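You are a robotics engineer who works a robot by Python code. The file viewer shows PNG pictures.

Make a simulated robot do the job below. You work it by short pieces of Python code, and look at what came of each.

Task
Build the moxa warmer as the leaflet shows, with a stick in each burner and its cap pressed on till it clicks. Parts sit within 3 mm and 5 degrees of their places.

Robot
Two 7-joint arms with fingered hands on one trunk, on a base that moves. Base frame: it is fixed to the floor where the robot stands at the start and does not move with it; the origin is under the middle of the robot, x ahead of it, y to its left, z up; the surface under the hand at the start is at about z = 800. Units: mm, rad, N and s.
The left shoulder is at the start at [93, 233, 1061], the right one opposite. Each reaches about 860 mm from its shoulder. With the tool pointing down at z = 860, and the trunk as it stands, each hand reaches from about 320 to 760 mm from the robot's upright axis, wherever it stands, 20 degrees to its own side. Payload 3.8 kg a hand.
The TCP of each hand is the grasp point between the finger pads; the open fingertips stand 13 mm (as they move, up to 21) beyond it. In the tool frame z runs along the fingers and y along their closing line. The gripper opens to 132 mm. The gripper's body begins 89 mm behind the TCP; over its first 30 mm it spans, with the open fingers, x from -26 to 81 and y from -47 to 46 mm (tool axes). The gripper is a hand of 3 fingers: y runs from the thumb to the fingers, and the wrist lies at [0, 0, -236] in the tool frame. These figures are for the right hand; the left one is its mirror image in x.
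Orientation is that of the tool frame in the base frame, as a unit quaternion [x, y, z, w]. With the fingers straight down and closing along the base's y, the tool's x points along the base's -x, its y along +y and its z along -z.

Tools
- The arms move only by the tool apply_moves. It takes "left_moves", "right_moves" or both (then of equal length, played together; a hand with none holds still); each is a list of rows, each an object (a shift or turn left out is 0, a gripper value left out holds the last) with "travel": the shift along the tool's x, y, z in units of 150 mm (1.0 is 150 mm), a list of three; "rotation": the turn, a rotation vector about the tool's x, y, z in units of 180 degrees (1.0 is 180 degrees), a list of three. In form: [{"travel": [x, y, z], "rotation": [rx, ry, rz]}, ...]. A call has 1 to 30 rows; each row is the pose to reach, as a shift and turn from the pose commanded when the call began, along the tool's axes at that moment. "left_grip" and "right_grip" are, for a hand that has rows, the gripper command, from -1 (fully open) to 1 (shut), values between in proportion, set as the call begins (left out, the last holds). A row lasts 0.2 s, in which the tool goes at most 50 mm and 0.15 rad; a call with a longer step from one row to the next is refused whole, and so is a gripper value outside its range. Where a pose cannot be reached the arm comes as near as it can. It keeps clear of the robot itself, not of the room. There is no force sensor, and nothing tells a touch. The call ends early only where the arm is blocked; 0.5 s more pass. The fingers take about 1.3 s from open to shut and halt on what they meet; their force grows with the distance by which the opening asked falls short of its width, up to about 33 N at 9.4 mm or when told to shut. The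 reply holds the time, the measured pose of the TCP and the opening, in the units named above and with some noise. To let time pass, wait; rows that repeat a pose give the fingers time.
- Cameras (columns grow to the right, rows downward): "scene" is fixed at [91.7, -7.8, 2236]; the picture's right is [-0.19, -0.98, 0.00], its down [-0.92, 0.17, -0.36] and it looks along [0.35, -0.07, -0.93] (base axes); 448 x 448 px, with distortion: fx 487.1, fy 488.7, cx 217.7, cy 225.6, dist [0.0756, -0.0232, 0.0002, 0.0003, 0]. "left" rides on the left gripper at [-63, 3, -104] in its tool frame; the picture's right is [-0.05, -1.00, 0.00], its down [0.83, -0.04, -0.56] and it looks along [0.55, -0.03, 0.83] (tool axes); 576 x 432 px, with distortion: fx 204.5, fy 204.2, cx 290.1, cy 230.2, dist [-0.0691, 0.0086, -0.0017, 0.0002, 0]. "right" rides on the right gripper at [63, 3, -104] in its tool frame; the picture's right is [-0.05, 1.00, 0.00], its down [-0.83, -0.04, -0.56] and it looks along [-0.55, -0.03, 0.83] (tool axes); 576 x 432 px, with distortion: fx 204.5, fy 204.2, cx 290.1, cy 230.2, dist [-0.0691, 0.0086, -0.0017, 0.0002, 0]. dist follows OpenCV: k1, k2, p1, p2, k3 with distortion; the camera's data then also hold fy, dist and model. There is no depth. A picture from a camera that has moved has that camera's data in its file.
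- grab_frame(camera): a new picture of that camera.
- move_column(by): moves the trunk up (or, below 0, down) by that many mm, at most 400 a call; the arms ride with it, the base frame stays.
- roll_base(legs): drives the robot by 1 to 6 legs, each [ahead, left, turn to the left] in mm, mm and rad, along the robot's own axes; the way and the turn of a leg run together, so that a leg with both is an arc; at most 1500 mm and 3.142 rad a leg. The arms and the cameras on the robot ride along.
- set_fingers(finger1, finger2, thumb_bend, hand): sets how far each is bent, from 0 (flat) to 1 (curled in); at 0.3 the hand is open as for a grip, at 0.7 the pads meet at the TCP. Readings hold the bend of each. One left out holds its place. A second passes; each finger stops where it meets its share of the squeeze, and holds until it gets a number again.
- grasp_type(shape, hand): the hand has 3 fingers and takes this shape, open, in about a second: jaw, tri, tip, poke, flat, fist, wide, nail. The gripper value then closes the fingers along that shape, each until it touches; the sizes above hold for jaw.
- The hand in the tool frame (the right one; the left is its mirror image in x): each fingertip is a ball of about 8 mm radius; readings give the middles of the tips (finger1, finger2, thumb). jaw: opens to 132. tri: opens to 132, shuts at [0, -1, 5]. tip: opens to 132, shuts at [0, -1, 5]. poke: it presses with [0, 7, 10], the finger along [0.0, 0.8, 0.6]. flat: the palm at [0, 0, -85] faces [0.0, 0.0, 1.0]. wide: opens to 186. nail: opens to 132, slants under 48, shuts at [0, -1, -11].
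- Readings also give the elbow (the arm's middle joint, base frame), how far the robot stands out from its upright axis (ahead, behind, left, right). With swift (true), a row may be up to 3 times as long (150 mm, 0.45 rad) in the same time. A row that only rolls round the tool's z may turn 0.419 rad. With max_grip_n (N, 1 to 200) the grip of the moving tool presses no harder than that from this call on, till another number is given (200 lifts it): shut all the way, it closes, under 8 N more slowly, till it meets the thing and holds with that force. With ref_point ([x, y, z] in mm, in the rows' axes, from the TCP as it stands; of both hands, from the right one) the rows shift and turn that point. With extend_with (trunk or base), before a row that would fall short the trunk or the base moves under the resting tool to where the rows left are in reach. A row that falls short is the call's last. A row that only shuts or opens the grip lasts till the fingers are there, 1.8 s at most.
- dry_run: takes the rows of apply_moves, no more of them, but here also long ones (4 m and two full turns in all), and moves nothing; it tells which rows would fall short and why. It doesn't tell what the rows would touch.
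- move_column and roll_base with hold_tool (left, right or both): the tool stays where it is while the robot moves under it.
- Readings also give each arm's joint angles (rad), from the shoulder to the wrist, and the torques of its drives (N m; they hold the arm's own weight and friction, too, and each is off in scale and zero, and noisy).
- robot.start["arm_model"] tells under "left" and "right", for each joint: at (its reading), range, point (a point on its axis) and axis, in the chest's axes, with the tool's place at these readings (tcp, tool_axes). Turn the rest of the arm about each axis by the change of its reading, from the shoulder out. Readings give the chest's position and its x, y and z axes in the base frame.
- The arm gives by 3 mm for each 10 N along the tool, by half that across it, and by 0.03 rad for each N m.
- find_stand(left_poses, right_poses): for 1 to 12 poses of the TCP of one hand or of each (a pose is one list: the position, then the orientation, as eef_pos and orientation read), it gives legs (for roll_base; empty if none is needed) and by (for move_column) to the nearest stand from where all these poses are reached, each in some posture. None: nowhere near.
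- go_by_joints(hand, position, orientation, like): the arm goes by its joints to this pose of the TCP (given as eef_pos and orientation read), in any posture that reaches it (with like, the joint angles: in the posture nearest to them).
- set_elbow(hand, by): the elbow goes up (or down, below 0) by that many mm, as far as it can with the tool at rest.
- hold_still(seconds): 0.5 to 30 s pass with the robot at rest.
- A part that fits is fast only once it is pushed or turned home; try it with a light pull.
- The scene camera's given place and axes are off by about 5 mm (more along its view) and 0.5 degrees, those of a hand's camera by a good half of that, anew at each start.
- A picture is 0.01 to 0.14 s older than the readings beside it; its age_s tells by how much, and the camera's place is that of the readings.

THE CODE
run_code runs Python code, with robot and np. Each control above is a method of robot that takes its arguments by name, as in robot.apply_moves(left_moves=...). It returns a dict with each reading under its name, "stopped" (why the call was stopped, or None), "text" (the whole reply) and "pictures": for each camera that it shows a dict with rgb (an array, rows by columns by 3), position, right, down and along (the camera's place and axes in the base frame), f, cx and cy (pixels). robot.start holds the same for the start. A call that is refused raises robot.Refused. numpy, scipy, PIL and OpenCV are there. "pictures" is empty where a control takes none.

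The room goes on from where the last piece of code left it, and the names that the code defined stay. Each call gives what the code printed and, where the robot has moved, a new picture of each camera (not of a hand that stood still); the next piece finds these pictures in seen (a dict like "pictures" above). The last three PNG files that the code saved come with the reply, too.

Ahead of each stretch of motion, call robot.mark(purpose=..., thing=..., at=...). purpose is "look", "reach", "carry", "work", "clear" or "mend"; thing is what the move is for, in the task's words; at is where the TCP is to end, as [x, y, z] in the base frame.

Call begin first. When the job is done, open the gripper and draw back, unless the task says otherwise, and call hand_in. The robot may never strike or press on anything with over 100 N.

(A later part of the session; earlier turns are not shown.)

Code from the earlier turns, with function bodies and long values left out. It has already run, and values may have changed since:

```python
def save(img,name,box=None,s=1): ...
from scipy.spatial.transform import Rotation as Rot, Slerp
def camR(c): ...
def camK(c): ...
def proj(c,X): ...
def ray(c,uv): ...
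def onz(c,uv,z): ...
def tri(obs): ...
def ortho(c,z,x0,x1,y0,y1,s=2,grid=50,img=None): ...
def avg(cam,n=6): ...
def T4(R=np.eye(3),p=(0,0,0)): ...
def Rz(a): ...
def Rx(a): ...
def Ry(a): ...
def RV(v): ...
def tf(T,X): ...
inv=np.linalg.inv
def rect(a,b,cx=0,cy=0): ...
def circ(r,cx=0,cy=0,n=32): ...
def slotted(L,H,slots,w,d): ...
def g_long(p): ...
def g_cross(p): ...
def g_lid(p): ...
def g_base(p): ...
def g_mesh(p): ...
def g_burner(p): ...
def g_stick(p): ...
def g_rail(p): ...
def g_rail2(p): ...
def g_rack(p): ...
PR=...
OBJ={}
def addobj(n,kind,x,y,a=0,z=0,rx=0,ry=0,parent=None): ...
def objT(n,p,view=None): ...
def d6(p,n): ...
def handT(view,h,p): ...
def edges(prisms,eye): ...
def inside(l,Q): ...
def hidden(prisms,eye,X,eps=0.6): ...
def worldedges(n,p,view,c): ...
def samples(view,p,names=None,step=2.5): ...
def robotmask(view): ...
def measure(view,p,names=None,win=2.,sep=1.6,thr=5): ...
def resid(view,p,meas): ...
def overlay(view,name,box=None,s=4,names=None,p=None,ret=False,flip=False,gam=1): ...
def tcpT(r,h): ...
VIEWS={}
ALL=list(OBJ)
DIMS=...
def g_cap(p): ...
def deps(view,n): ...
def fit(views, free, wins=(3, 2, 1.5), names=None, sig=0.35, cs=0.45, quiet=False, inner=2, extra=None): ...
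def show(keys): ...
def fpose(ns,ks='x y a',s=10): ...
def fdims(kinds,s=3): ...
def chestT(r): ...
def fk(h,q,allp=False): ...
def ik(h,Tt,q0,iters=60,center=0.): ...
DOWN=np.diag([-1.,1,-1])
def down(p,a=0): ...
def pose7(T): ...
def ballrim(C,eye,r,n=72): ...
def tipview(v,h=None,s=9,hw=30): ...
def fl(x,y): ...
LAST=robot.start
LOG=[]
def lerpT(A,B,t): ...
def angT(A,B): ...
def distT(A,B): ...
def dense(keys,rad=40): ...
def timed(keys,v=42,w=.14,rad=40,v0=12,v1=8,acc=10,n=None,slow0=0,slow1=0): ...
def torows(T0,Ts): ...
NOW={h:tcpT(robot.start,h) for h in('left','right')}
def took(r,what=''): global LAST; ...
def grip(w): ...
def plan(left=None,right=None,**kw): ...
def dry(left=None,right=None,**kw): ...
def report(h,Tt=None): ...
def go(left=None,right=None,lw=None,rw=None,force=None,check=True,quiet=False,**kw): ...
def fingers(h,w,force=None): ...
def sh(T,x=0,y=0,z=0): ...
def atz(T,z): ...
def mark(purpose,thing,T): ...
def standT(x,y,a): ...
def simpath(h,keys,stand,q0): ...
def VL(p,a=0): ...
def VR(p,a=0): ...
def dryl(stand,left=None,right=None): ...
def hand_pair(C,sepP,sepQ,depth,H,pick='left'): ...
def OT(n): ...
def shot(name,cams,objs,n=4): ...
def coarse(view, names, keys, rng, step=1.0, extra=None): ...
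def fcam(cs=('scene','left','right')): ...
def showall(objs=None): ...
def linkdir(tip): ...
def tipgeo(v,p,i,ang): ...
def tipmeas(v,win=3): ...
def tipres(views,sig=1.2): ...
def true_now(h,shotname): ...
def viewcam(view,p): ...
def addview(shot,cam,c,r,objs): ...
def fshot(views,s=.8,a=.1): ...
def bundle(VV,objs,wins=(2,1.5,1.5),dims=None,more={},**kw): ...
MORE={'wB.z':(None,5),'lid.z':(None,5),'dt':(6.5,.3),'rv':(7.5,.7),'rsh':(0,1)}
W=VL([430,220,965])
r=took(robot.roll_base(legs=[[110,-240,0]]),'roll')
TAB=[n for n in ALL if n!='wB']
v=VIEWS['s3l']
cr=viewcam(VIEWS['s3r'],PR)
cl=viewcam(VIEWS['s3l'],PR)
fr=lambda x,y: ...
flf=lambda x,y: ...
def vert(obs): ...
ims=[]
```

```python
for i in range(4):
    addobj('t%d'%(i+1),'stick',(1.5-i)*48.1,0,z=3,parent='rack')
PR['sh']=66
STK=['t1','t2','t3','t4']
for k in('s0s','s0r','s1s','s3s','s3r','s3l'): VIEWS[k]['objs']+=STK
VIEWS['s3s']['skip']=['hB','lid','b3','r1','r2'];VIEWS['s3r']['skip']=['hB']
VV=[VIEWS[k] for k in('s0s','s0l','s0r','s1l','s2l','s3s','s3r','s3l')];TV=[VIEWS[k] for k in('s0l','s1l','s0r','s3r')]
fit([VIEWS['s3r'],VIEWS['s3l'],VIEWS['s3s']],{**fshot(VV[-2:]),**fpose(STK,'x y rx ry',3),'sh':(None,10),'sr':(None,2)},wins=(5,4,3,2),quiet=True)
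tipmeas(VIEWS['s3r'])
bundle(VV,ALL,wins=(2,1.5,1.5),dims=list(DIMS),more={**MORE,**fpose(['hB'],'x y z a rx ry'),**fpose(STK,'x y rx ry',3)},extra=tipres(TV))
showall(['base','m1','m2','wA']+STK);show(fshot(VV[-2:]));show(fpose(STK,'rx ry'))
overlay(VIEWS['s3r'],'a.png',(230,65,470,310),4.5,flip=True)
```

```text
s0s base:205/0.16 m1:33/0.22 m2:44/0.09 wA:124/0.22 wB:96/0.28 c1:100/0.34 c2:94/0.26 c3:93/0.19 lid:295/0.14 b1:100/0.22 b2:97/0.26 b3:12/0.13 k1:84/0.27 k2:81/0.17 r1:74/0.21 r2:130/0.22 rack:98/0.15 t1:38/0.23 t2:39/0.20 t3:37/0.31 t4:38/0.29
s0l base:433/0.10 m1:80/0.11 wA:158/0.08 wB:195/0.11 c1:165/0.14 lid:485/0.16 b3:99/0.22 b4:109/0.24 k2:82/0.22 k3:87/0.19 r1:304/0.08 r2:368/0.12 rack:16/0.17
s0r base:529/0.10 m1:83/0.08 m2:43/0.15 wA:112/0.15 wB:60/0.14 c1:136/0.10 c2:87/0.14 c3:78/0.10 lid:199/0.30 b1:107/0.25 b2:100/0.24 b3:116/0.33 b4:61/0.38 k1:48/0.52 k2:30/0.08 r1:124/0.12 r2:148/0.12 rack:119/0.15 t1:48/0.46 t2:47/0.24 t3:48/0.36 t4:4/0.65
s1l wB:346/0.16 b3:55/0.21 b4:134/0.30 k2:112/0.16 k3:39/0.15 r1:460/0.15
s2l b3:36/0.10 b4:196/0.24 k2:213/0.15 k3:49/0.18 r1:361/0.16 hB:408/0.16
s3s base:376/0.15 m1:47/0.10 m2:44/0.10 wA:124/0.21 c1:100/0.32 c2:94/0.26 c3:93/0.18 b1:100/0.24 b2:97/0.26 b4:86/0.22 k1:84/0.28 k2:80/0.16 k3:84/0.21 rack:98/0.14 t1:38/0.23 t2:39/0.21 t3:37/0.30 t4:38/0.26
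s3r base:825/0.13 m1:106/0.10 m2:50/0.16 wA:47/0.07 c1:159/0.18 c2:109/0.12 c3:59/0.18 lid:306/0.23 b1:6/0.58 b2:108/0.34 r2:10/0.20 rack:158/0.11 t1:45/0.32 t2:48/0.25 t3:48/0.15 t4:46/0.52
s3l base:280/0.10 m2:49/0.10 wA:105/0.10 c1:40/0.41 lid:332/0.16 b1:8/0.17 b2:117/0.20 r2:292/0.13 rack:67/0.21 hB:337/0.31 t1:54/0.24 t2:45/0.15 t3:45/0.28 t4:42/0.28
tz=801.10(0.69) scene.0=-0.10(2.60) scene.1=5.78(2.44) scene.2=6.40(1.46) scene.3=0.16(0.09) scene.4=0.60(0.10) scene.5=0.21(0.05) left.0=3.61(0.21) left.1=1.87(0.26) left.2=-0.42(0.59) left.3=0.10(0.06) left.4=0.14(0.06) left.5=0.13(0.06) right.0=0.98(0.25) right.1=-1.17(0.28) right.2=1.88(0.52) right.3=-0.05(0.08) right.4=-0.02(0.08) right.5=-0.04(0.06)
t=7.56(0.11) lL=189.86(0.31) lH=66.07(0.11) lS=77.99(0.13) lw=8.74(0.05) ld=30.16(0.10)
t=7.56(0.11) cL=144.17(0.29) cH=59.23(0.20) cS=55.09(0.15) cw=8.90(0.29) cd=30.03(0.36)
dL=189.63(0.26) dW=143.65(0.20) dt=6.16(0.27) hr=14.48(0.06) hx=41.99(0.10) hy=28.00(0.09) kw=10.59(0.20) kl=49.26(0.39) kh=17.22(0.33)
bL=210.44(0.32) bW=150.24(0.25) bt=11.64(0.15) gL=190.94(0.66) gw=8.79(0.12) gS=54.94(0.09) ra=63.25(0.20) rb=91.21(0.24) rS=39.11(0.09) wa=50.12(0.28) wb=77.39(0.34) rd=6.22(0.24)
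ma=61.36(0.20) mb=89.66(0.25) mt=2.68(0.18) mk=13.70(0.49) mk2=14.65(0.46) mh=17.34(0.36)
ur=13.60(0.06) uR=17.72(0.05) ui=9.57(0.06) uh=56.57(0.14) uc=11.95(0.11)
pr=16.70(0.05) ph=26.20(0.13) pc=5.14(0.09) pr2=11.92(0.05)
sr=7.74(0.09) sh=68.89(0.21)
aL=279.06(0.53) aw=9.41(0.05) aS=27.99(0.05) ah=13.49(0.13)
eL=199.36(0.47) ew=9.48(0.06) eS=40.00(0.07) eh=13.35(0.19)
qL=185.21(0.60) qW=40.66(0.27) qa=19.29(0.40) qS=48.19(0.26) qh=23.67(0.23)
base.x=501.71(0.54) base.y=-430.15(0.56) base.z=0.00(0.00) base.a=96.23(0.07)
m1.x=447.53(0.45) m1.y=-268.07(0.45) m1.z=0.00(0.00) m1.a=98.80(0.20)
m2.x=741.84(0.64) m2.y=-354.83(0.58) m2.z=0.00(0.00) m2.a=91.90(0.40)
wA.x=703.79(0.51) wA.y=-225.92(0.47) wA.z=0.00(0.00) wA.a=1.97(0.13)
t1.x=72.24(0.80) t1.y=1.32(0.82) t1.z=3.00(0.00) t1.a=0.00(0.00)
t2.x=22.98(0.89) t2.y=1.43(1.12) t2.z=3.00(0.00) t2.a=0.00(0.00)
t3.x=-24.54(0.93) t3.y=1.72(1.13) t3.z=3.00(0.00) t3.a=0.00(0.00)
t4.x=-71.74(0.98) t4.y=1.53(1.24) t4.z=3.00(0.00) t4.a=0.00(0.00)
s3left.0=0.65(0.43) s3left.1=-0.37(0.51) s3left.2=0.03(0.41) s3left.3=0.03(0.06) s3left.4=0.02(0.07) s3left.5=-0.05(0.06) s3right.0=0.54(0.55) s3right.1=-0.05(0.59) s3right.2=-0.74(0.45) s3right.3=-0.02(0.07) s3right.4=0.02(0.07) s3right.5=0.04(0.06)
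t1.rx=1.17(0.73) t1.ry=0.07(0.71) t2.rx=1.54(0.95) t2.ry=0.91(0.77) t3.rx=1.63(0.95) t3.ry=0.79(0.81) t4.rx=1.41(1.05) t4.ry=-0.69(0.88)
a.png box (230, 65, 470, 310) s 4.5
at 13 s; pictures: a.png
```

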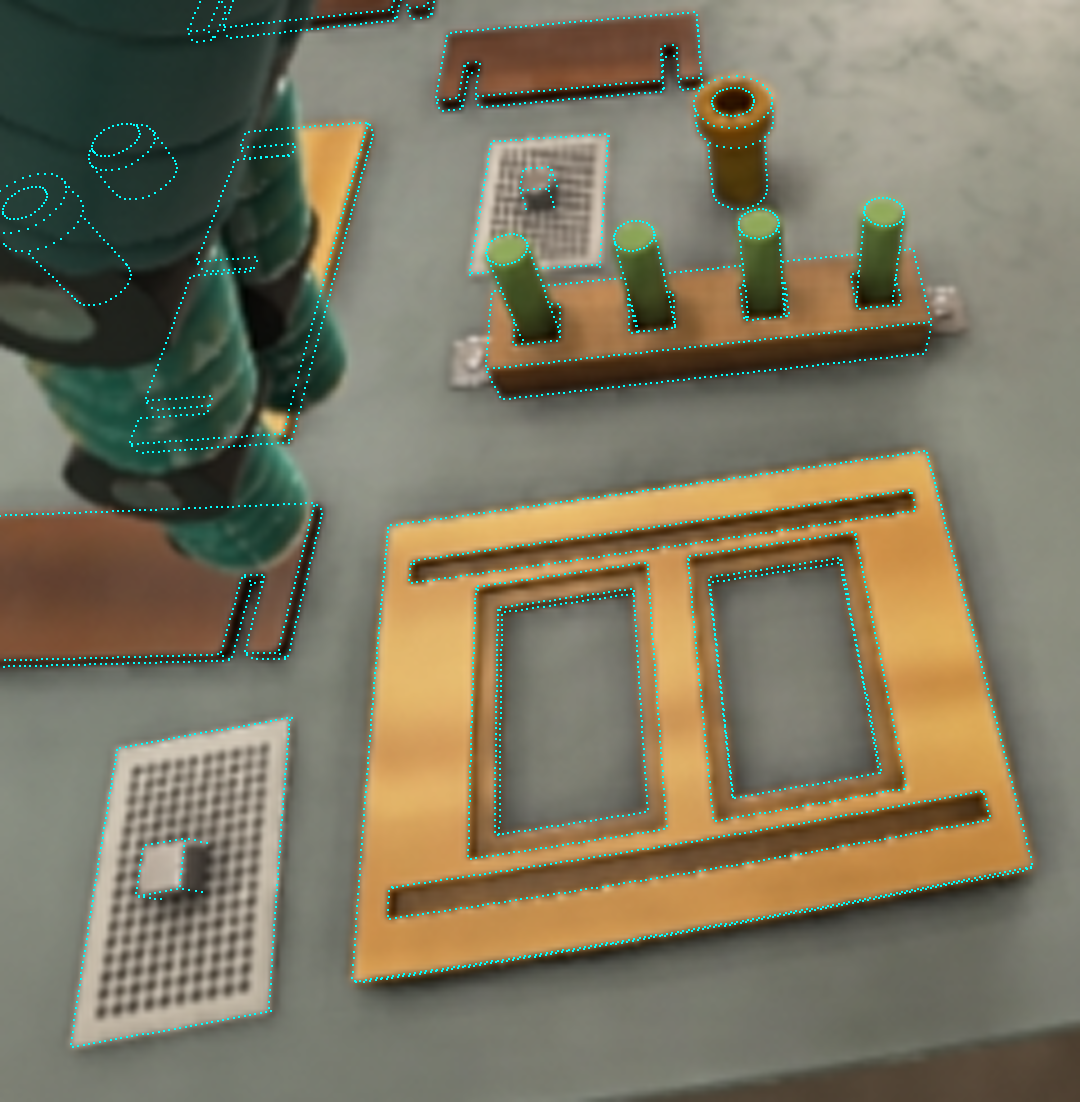

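```python
STATIC=[n for n in ALL if n!='wB']+STK
def look(name,h,held=(),use=None,other=False,crs=True,wins=(3,2,1.5),free={},quiet=False,extra_cams=()):
    cams=[h]+list(extra_cams)
    vs=shot(name,cams,STATIC+list(held),n=3)
    for v in vs:
        if v['cam']=='scene': continue
        ks=[name+v['cam']+'.%d'%i for i in range(6)]
        st=[n for n in (use or STATIC)]
        if crs: coarse(v,st,ks[:3],3.5,.7)
        fit([v],{k:(0,1.5 if k[-1] in'012' else .15) for k in ks},wins=wins,names=st,quiet=quiet)
        NOW[v['cam']]=handT(v,v['cam'],PR);print(v['cam'],'true',NOW[v['cam']][:3,3],'rel. to reading',NOW[v['cam']][:3,3]-LAST[v['cam']+'_eef_pos'])
    return vs[0] if len(vs)==1 else vs
def delta(h,T):
    print(h,'to go: mm',T[:3,3]-NOW[h][:3,3],'deg',np.degrees(Rot.from_matrix(T[:3,:3]@NOW[h][:3,:3].T).as_rotvec()))
for h in('left','right'): NOW[h]=handT(VIEWS['s3'+h[0]],h,PR)
GM=T4(Rz(-90)@DOWN,(0,0,12+4.7))
G=OT('m1')@GM;H=sh(G,z=32);print(G)
mark('reach','first mesh screen',H)
r=go(right=[sh(H,z=50),H],rw=34)
v=look('s4','right',use=['m1','c1','base','lid','wA','rack'])
overlay(v,'a.png',(150,20,430,300),3.6,flip=True)
```

```text
[[  -0.99   -0.15    0.    447.53]
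 [  -0.15    0.99    0.   -268.07]
 [   0.      0.     -1.    817.8 ]
 [   0.      0.      0.      1.  ]]
rows 10
t=15.1 right pos [ 450.7 -269.2  848.8] w 31.3 tips [[11.3, 23.0, 5.1], [-12.5, 22.9, 4.5], [0.1, -25.2, 4.2]] q [2.012, 0.817, -1.227, 2.258, 1.662, -1.59, 0.171] | err mm [ 3.17 -1.13 -1.  ] deg [ 0.23  0.02 -0.08]
coarse {'s4right.0': np.float64(0.7), 's4right.1': np.float64(0.0), 's4right.2': np.float64(0.7)} score 16.4 median 10.0
s4r base:1015/0.14 m1:10/1.11 wA:179/0.12 c1:157/0.16 lid:325/0.19 rack:132/0.20
right true [ 449.32 -268.05  849.08] rel. to reading [-1.38  1.15  0.28]
a.png box (150, 20, 430, 300) s 3.6
at 15 s; pictures: scene, right, a.png
```

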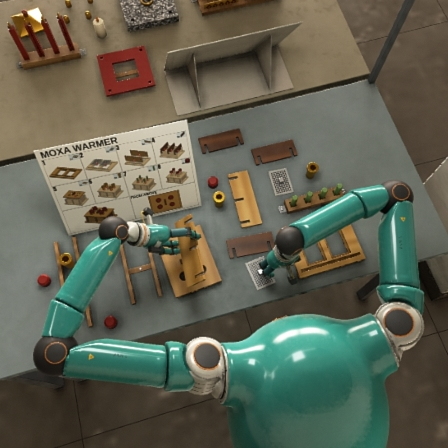

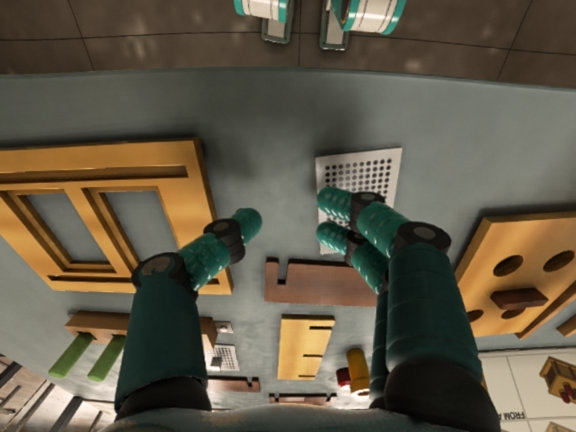

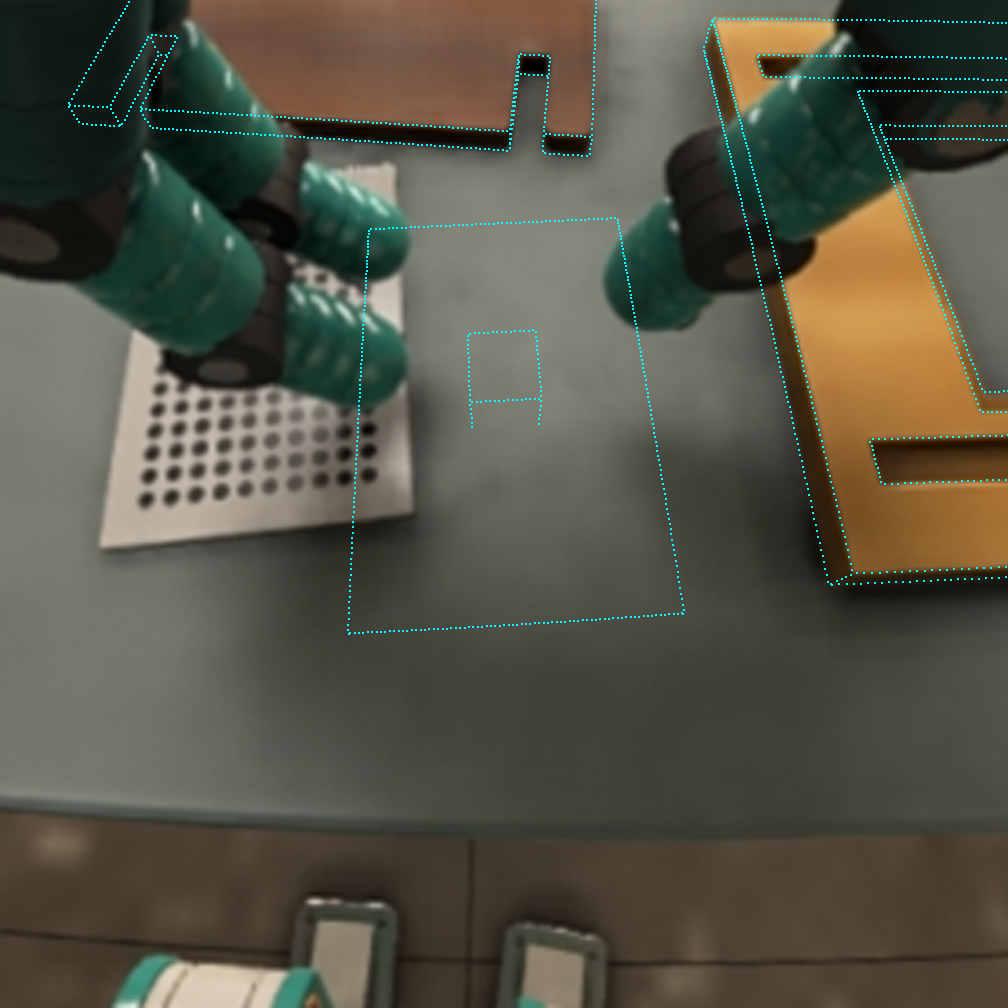

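```python
vs=shot('s4',['scene'],STATIC)
def moved(n):
    # keep the old pose under another name for the old views
    k=1
    while '%s_%d'%(n,k) in OBJ: k+=1
    o='%s_%d'%(n,k);OBJ[o]=dict(OBJ[n])
    for s in('x','y','z','a','rx','ry'): PR[o+'.'+s]=PR[n+'.'+s]
    return o
def rename_in(views,n,o):
    for v in views:
        v['objs']=[o if m==n else m for m in v['objs']]
        if n in v.get('skip',[]): v['skip']=list(v['skip'])+[o]
o=moved('m1');rename_in([v for k,v in VIEWS.items() if not k.startswith('s4')],'m1',o)
v=VIEWS['s4r'];c=viewcam(v,PR)
ff=lambda x,y:np.array([429-(x/3.6-.36),299-(y/3.6-.36)])
cs_=onz(c,np.array([ff(100,548),ff(414,513),ff(394,163)]),803.7);print(cs_)
PR['m1.x'],PR['m1.y']=(cs_[0,:2]+cs_[2,:2])/2
fit([v,VIEWS['s4s']],fpose(['m1']),wins=(4,3,2,1.5),names=['m1']);show(fpose(['m1']));show(fpose([o]))
a=VIEWS['s3s']['c']['rgb'].astype(int);b=VIEWS['s4s']['c']['rgb'].astype(int)
save(np.concatenate([a[110:330,150:380],b[110:330,150:380]],1).astype(np.uint8),'a.png',None,3)
overlay(v,'b.png',(250,110,450,310),4,flip=True)
```

```text
[[ 407.53 -193.3   803.7 ]
 [ 421.13 -253.06  803.7 ]
 [ 508.85 -233.13  803.7 ]]
s4r m1:93/0.09
s4s m1:39/0.73
m1.x=458.00(0.08) m1.y=-213.06(0.10) m1.a=102.79(0.16)
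m1_1.x=447.53(0.00) m1_1.y=-268.07(0.00) m1_1.a=98.80(0.00)
b.png box (250, 110, 450, 310) s 4
at 15 s; pictures: a.png, b.png
```

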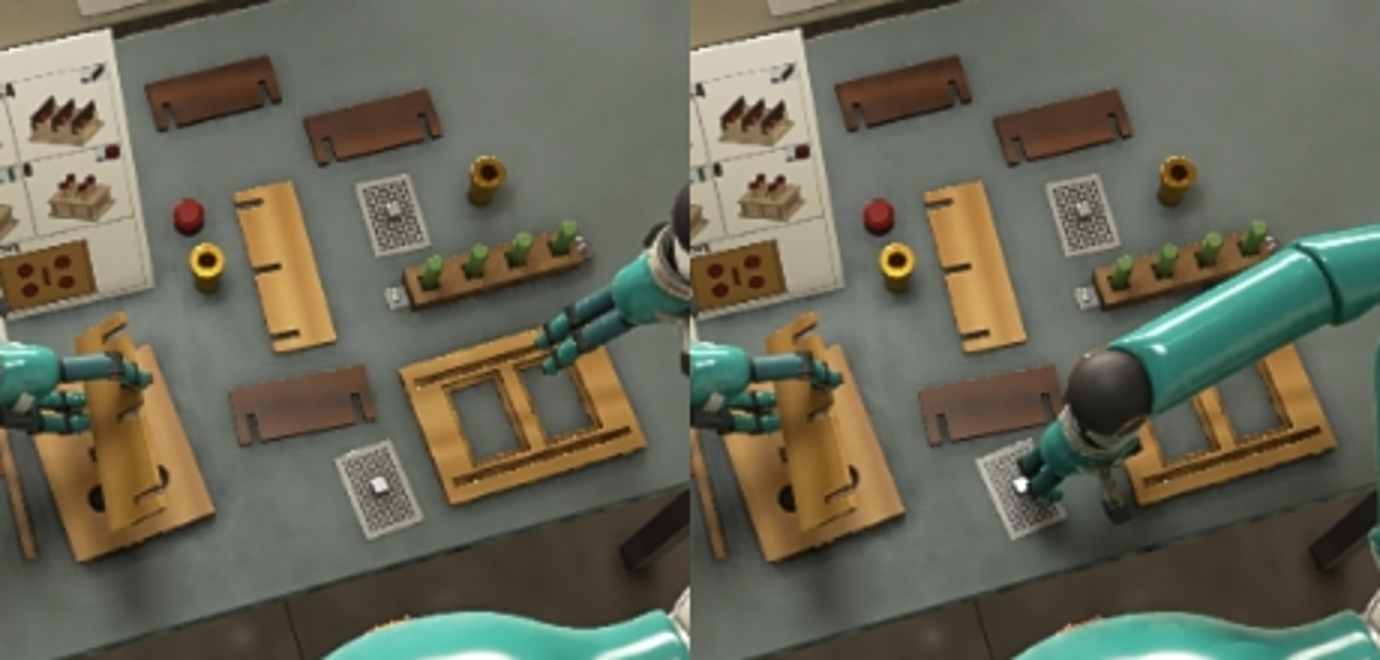

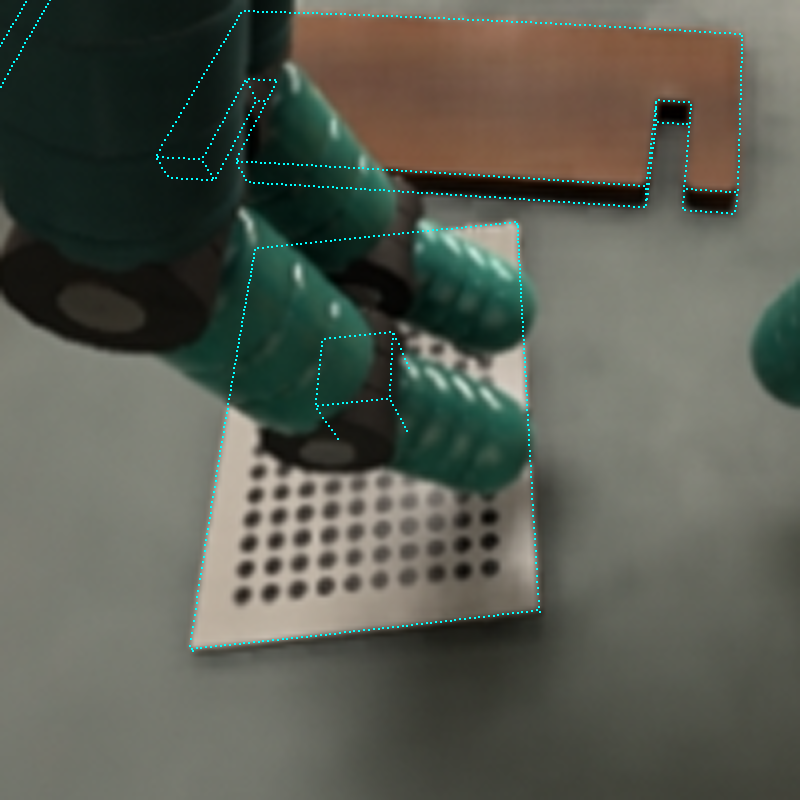

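```python
G=OT('m1')@GM;H=sh(G,z=20)
mark('reach','first mesh screen',H)
r=go(right=[sh(H,z=14),H],v=25,rad=15)
v=look('s5','right',use=['c1','base','lid','wA','rack'])
fit([v],fpose(['m1']),wins=(4,3,2,1.5),names=['m1']);show(fpose(['m1']))
fit([v],{**fpose(['m1']),**fdims(['mesh'],1)},wins=(2,1.5),names=['m1']);show(fpose(['m1']));show(fdims(['mesh']))
overlay(v,'a.png',(190,90,390,290),4.5,flip=True)
```

```text
rows 4
t=16.4 right pos [ 456.5 -213.3  838.3] w 32.4 tips [[12.6, 24.2, 5.8], [-11.7, 24.4, 6.2], [0.6, -26.3, 3.8]] q [2.039, 0.632, -1.264, 2.087, 1.625, -1.595, 0.112] | err mm [-1.5  -0.24  0.5 ] deg [-0.37  0.19 -0.04]
coarse {'s5right.0': np.float64(0.0), 's5right.1': np.float64(0.7), 's5right.2': np.float64(0.0)} score 17.7 median 9.7
s5r base:809/0.13 wA:167/0.14 c1:207/0.12 lid:246/0.12 rack:169/0.11
right true [ 457.16 -212.46  838.29] rel. to reading [ 0.66  0.84 -0.01]
s5r m1:154/0.19
m1.x=457.93(0.06) m1.y=-213.03(0.08) m1.a=102.91(0.14)
s5r m1:156/0.13
m1.x=458.09(0.30) m1.y=-212.98(0.08) m1.a=102.93(0.14)
ma=61.55(0.32) mb=90.05(0.44) mt=2.60(0.65) mk=13.06(0.27) mk2=13.60(0.29) mh=17.64(0.61)
a.png box (190, 90, 390, 290) s 4.5
at 16 s; pictures: scene, right, a.png
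```

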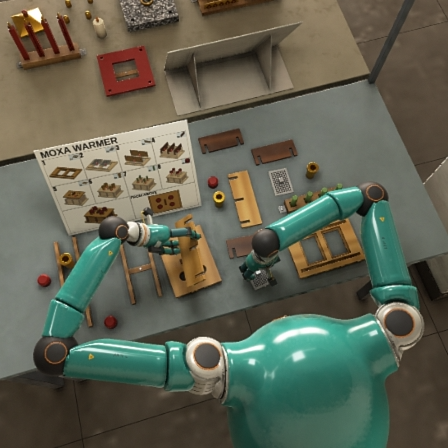

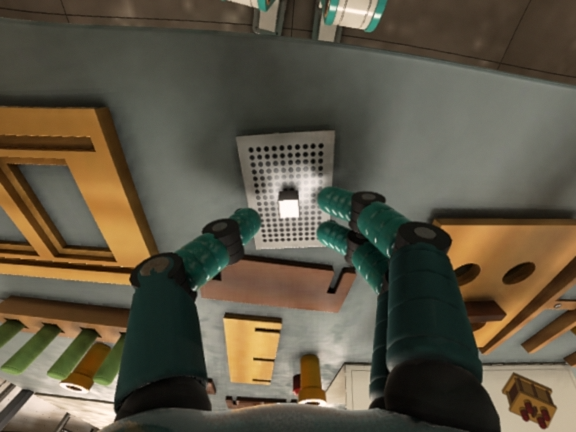

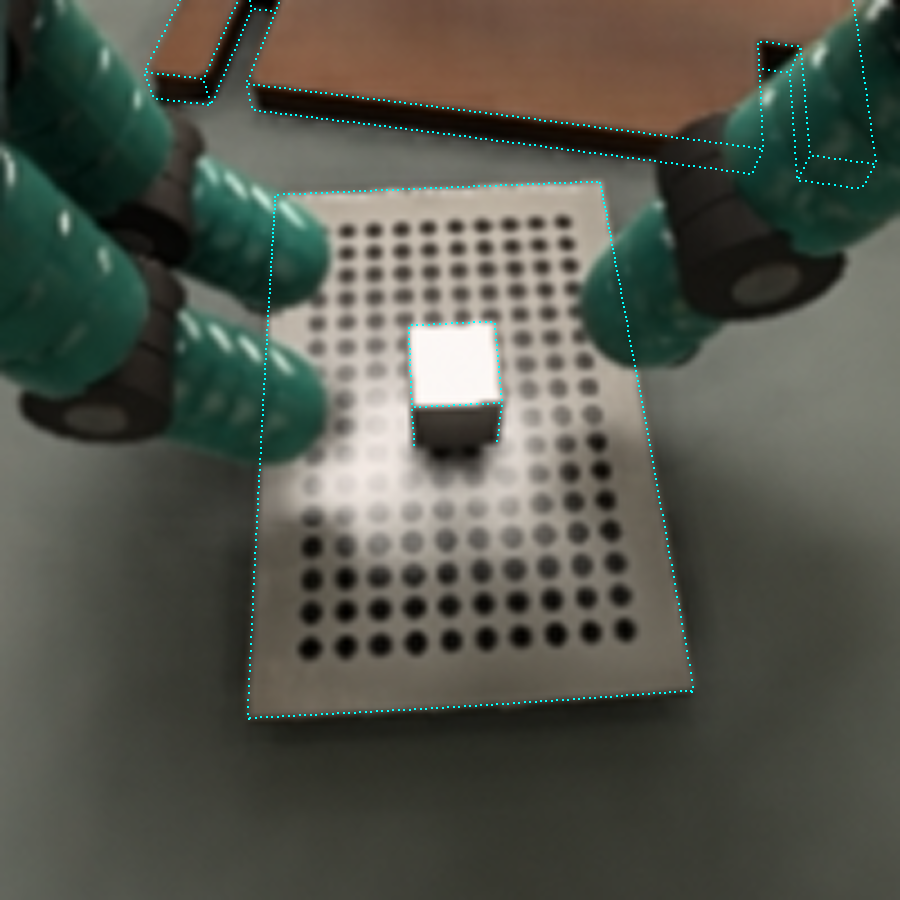

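```python
GM=T4(Rz(-45)@DOWN,(0,0,11.5+4.7))@T4(p=(0,-4,0))
G=OT('m1')@GM
mark('reach','first mesh screen',G)
r=go(right=[G],v=25,v1=10,w=.14)
v=look('s6','right',use=['c1','base','lid','wA','rack','m1']);delta('right',G)
print((inv(NOW['right'])@OT('m1'))[:3,3])
overlay(v,'a.png',(190,120,390,320),4.5,flip=True)
```

```text
rows 7
t=18.3 right pos [ 461.2 -215.6  818.3] w 33.0 tips [[11.2, 23.8, 5.7], [-12.5, 24.1, 4.8], [0.6, -26.3, 3.8]] q [1.995, 0.641, -1.293, 2.096, 1.56, -1.567, -0.698] | err mm [-0.28 -0.49  1.  ] deg [ 0.21 -0.14  0.48]
coarse {'s6right.0': np.float64(-0.7), 's6right.1': np.float64(0.0), 's6right.2': np.float64(0.0)} score 17.7 median 9.2
s6r base:243/0.08 m1:190/0.30 wA:161/0.15 c1:306/0.22 lid:320/0.30
right true [ 460.75 -215.14  817.68] rel. to reading [-0.45  0.46 -0.62]
right to go: mm [ 0.73  0.03 -0.39] deg [-0.23  0.11 -0.41]
[-0.37  3.39 16.59]
a.png box (190, 120, 390, 320) s 4.5
at 18 s; pictures: scene, right, a.png
```

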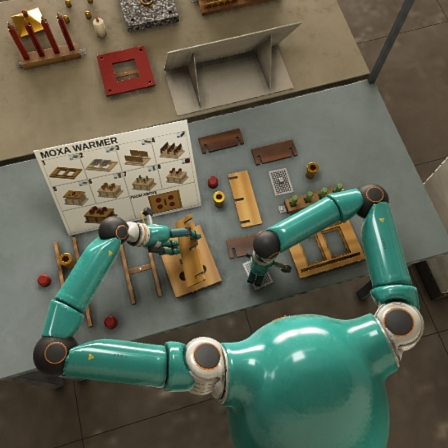

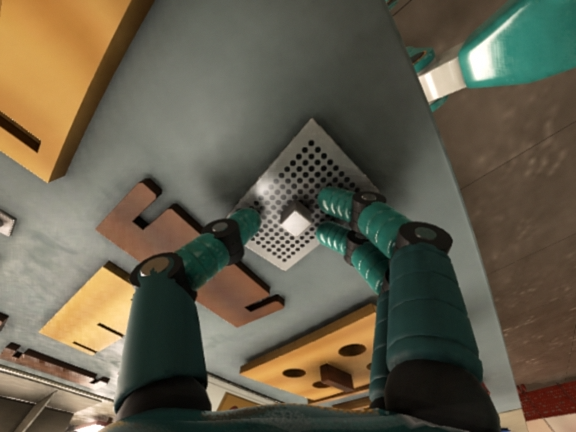

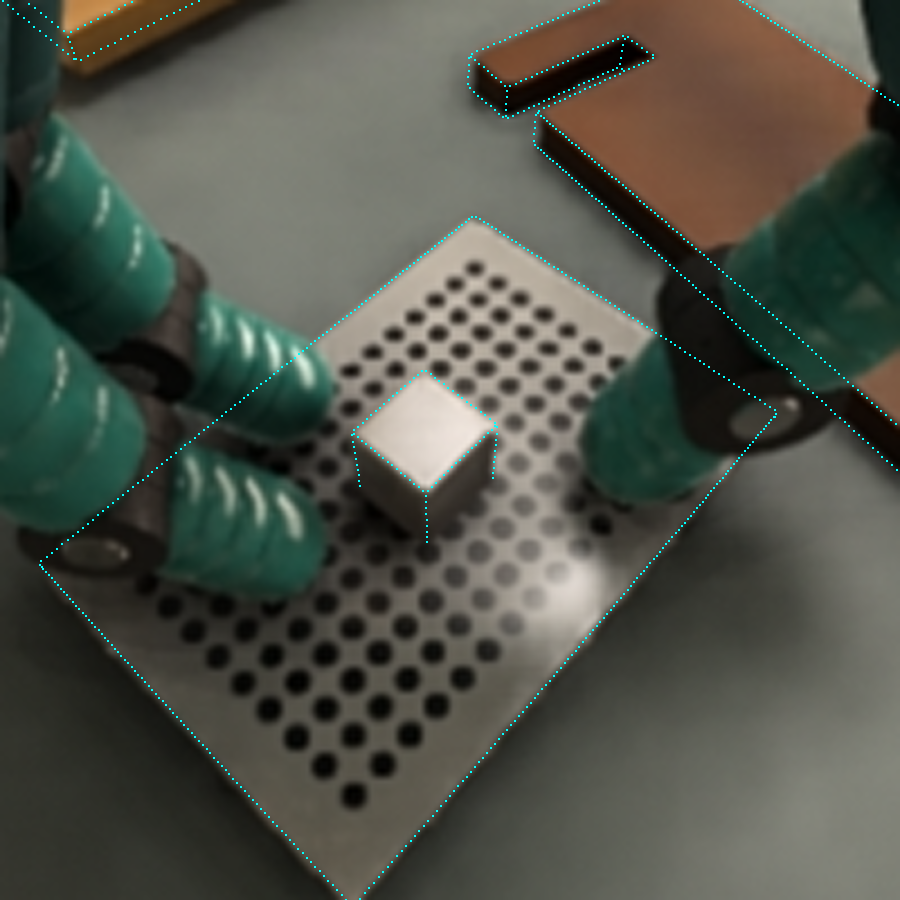

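```python
def setpose(n,T,parent,pre=np.eye(4)):
    # T: pose of the object in its parent's frame
    M=T@inv(pre);e=Rot.from_matrix(M[:3,:3]).as_euler('ZXY',degrees=True)
    OBJ[n]['parent']=parent;OBJ[n]['pre']=pre
    for k,x in zip(('x','y','z','a','rx','ry'),(*M[:3,3],*e)): PR[n+'.'+k]=float(x)
def heldobj(n,kind,h,Tworld):
    addobj(n,kind,0,0,parent=h);T=inv(NOW[h])@Tworld;setpose(n,T,h,T4(T[:3,:3]));return n
def inhand(n): 
    h=OBJ[n]['parent'];return inv(NOW[h])@OT(n)
def f6(n,s=5,a=5): return {n+'.'+k:(None,s if k in 'xyz' else a) for k in('x','y','z','a','rx','ry')}
keep=NOW['right'].copy();T=OT('m1')
r=fingers('right',2.0,7);NOW['right']=keep
STATIC.remove('m1');heldobj('hm1','mesh','right',T)
v=look('s7','right',held=['hm1'],use=['c1','base','lid','wA','rack'],crs=False)
fit([v],f6('hm1'),wins=(5,4,3,2,1.5),names=['hm1']);show(f6('hm1'))
overlay(v,'a.png',(190,110,400,310),4.5,flip=True)
```

```text
t=19.2 right pos [ 461.4 -216.   818.1] w 13.4 tips [[11.3, 14.7, 5.1], [-11.9, 14.2, 5.2], [0.3, -15.7, 3.5]] q [1.995, 0.641, -1.293, 2.096, 1.559, -1.569, -0.698]
s7r base:244/0.08 wA:187/0.17 c1:297/0.17 lid:303/0.25
right true [ 460.53 -215.37  817.56] rel. to reading [-0.87  0.63 -0.54]
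s7r hm1:173/0.15
hm1.x=-0.30(0.08) hm1.y=1.75(0.06) hm1.z=16.11(0.20) hm1.a=-0.17(0.10) hm1.rx=-0.51(0.34) hm1.ry=0.38(0.26)
a.png box (190, 110, 400, 310) s 4.5
at 19 s; pictures: scene, right, a.png
```

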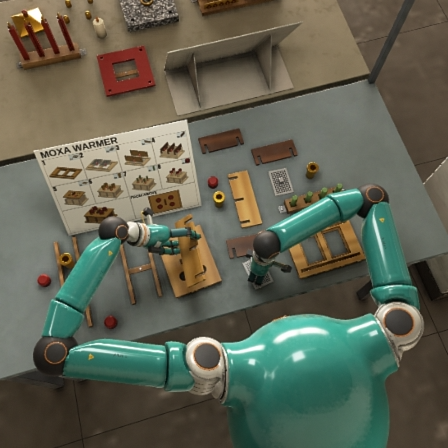

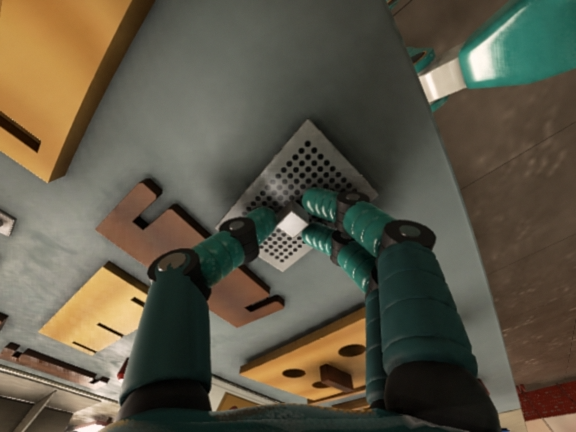

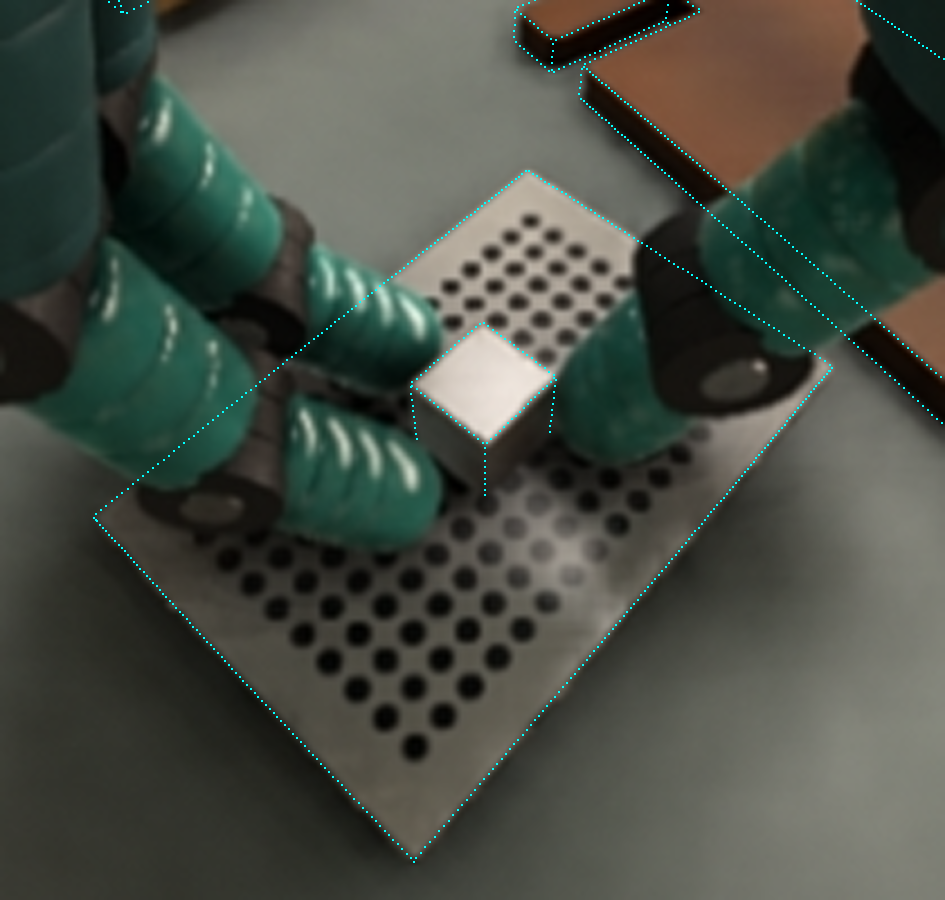

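```python
def target(n,Tobj):   # TCP pose that puts held object n at Tobj
    return Tobj@inv(inhand(n))
SEAT=lambda s:OT('base')@T4(p=(s*PR['rS'],0,PR['bt']-PR['rd']))
Tt=target('hm1',SEAT(1));print(Tt)
mark('carry','first mesh screen',Tt)
r=go(right=[sh(NOW['right'],z=16)],v=8,v0=6)
v=look('s8','right',held=['hm1'],use=['c1','base','lid','wA','rack'])
fit([v],f6('hm1'),wins=(5,4,3,2,1.5),names=['hm1']);show(f6('hm1'));print(OT('hm1'))
```

```text
[[  -0.62   -0.78    0.01  498.42]
 [  -0.78    0.62    0.   -392.65]
 [  -0.01   -0.01   -1.    822.65]
 [   0.      0.      0.      1.  ]]
rows 3
t=20.3 right pos [ 460.4 -217.   833.2] w 1.6 tips [[11.9, 3.9, 5.1], [-12.0, 5.2, 5.6], [0.5, -10.2, 4.2]] q [2.019, 0.649, -1.267, 2.103, 1.597, -1.588, -0.689] | err mm [-0.13 -1.63 -0.36] deg [ 0.01 -0.25 -0.29]
coarse {'s8right.0': np.float64(0.7), 's8right.1': np.float64(1.4), 's8right.2': np.float64(0.0)} score 18.4 median 10.0
s8r base:419/0.12 wA:172/0.15 c1:271/0.16 lid:294/0.27 rack:19/0.48
right true [ 459.56 -216.46  833.38] rel. to reading [-0.84  0.54  0.18]
s8r hm1:68/0.76
hm1.x=-1.26(0.28) hm1.y=1.26(0.17) hm1.z=16.41(0.56) hm1.a=-0.12(0.44) hm1.rx=0.05(0.65) hm1.ry=-2.74(0.71)
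[[  -0.22   -0.97   -0.03  459.22]
 [   0.97   -0.22   -0.04 -214.68]
 [   0.03   -0.04    1.    816.97]
 [   0.      0.      0.      1.  ]]
at 20 s; pictures: scene, right
```

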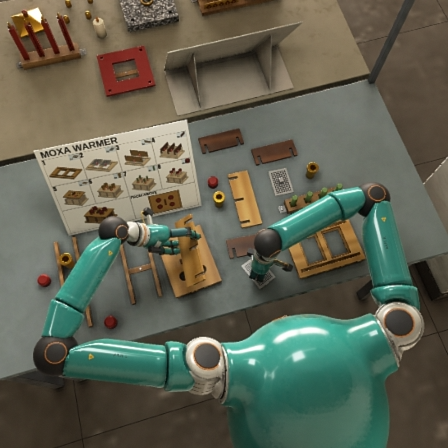

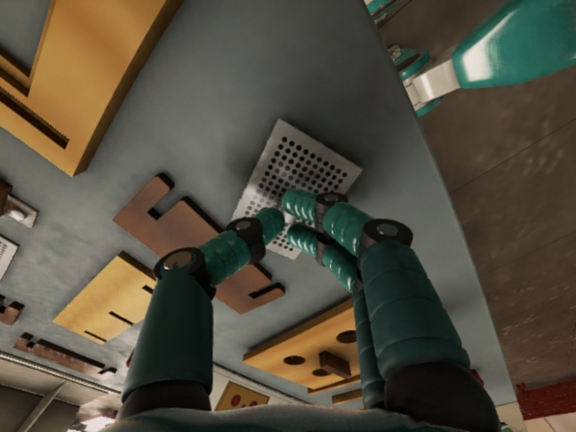

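```python
o=moved('m1');rename_in([VIEWS[k] for k in('s4r','s4s','s5r','s6r')],'m1',o)
v=VIEWS['s8r'];c=viewcam(v,PR)
cs_=onz(c,np.array([[280,119],[363,170],[296,260]]),803.7);print(cs_,np.linalg.norm(np.diff(cs_,axis=0),axis=1))
STATIC.append('m1');v['objs']=list(STATIC)
PR['m1.x'],PR['m1.y']=(cs_[0,:2]+cs_[2,:2])/2;d=cs_[1]-cs_[0];PR['m1.a']=np.degrees(np.arctan2(d[1],d[0]))
fit([v],fpose(['m1']),wins=(4,3,2,1.5),names=['m1']);show(fpose(['m1']))
print(inv(NOW['right'])@OT('m1'))
overlay(v,'a.png',(190,100,400,300),4.5,flip=True)
vs=shot('s8',['left'],STATIC+['hB'])
save(vs[0]['c']['rgb'],'b.png',(300,100,480,280),5)
for w,r in LOG[-3:]: print(r['right_bend'],r['right_fingertips'],r['time'])
```

```text
[[ 434.35 -262.05  803.7 ]
 [ 407.42 -207.31  803.7 ]
 [ 487.15 -167.09  803.7 ]] [61.01 89.29]
s8r m1:127/0.15
m1.x=461.49(0.07) m1.y=-215.88(0.07) m1.a=116.04(0.12)
[[-0.53  0.85 -0.   -1.37]
 [ 0.85  0.53 -0.   -1.28]
 [ 0.   -0.   -1.   32.29]
 [ 0.    0.    0.    1.  ]]
a.png box (190, 100, 400, 300) s 4.5
[0.6, 0.6, 0.6] [[11.2, 23.8, 5.7], [-12.5, 24.1, 4.8], [0.6, -26.3, 3.8]] 18.3
[0.66, 0.66, 0.66] [[11.3, 14.7, 5.1], [-11.9, 14.2, 5.2], [0.3, -15.7, 3.5]] 19.2
[0.71, 0.71, 0.68] [[11.9, 3.9, 5.1], [-12.0, 5.2, 5.6], [0.5, -10.2, 4.2]] 20.3
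at 20 s; pictures: a.png, b.png
```

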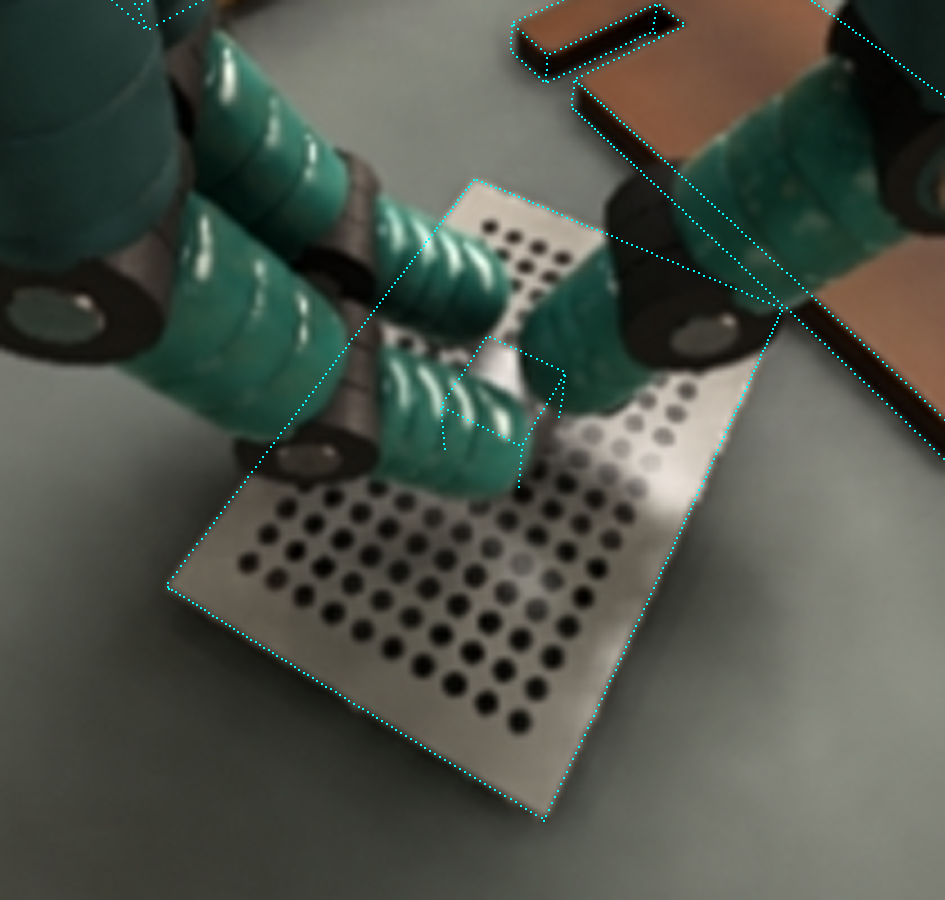

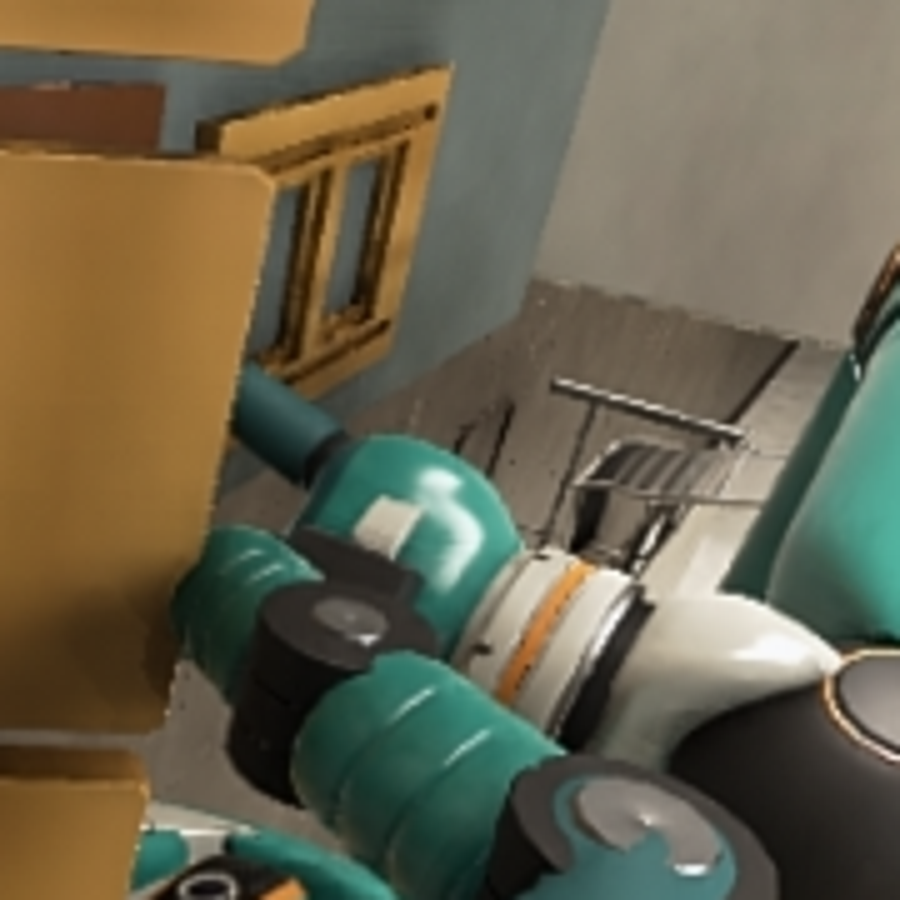

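```python
for w,r in LOG[-5:]: print(w,r['right_joint torques'],r['right_eef_pos'])
GM=T4(Rz(-45)@DOWN,(0,0,13.5+4.7))@T4(p=(0,-4,0))
G=OT('m1')@GM
mark('mend','first mesh screen',G)
r=go(right=[sh(G,z=20)],rw=30,v=10,w=.08,n=3)
v=look('s9','right',use=['c1','base','lid','wA','rack'])
fit([v],fpose(['m1']),wins=(4,3,2,1.5),names=['m1']);show(fpose(['m1']))
G=OT('m1')@GM
r=go(right=[G],v=10,v1=5)
v=look('s10','right',use=['c1','base','lid','wA','rack','m1']);delta('right',G)
print((inv(NOW['right'])@OT('m1'))[:3,3])
```

```text
go [10.39, 6.27, 4.47, -1.64, -0.07, -0.04, 0.01] [450.7, -269.2, 848.8]
go [11.09, 6.11, 4.85, -0.8, -0.08, 0.02, 0.05] [456.5, -213.3, 838.3]
go [10.01, 5.95, 4.28, -0.92, -0.05, -0.2, -0.09] [461.2, -215.6, 818.3]
grip [10.55, 5.53, 4.06, -0.65, 0.09, 0.17, 0.06] [461.4, -216.0, 818.1]
go [11.45, 5.48, 4.56, -1.52, 0.02, -0.16, -0.07] [460.4, -217.0, 833.2]
rows 3
t=21.4 right pos [ 465.4 -217.8  840.2] w 30.4 tips [[11.5, 23.2, 4.3], [-11.6, 22.7, 5.2], [-0.3, -23.9, 3.2]] q [2.023, 0.653, -1.253, 2.082, 1.613, -1.604, -0.935] | err mm [ 0.13 -0.62  0.9 ] deg [-0.35 -0.11 -0.01]
coarse {'s9right.0': np.float64(-0.7), 's9right.1': np.float64(0.0), 's9right.2': np.float64(0.7)} score 20.1 median 11.9
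s9r base:187/0.10 wA:281/0.23 c1:287/0.19 lid:369/0.21
right true [ 465.29 -216.96  839.71] rel. to reading [-0.11  0.84 -0.49]
s9r m1:165/0.10
m1.x=461.47(0.06) m1.y=-215.91(0.06) m1.a=116.13(0.11)
rows 3
t=22.4 right pos [ 466.3 -218.5  816.9] w 30.4 tips [[11.5, 23.2, 4.3], [-11.6, 22.7, 5.2], [-0.3, -23.9, 3.2]] q [1.984, 0.648, -1.285, 2.087, 1.559, -1.581, -0.934] | err mm [ 1.04 -1.3  -2.4 ] deg [-0.19 -0.13 -0.1 ]
coarse {'s10right.0': np.float64(0.7), 's10right.1': np.float64(1.4), 's10right.2': np.float64(-0.7)} score 19.3 median 10.2
s10r base:180/0.10 wA:271/0.25 c1:309/0.18 lid:367/0.23 m1:187/0.17
right true [ 465.16 -218.46  817.71] rel. to reading [-1.14  0.04  0.81]
right to go: mm [0.09 1.26 1.58] deg [0.14 0.07 0.19]
[-1.24  4.36 16.61]
at 22 s; pictures: scene, right
```

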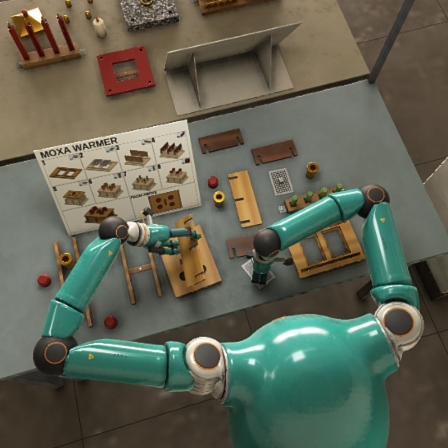

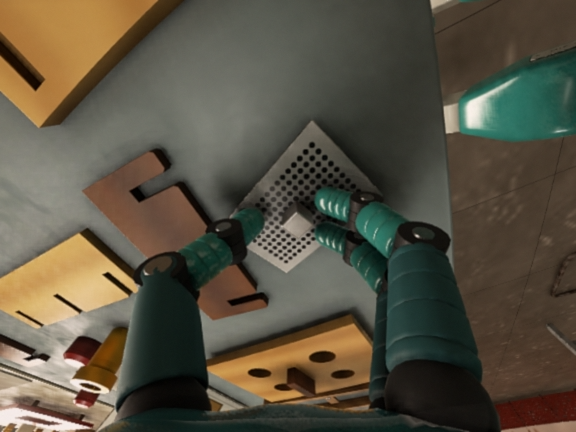

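```python
save(np.concatenate([VIEWS[k]['c']['rgb'][310:432,0:200][::-1,::-1] for k in('s9r','s10r')],0),'a.png',None,4)
for k,uv in(('s10r',(85,398)),('s10r',(82,350))):
    print(onz(viewcam(VIEWS[k],PR),np.array(uv,float),815))
```

```text
[959.55  -5.84 815.  ]
[ 767.19 -143.14  815.  ]
at 22 s; pictures: a.png
```

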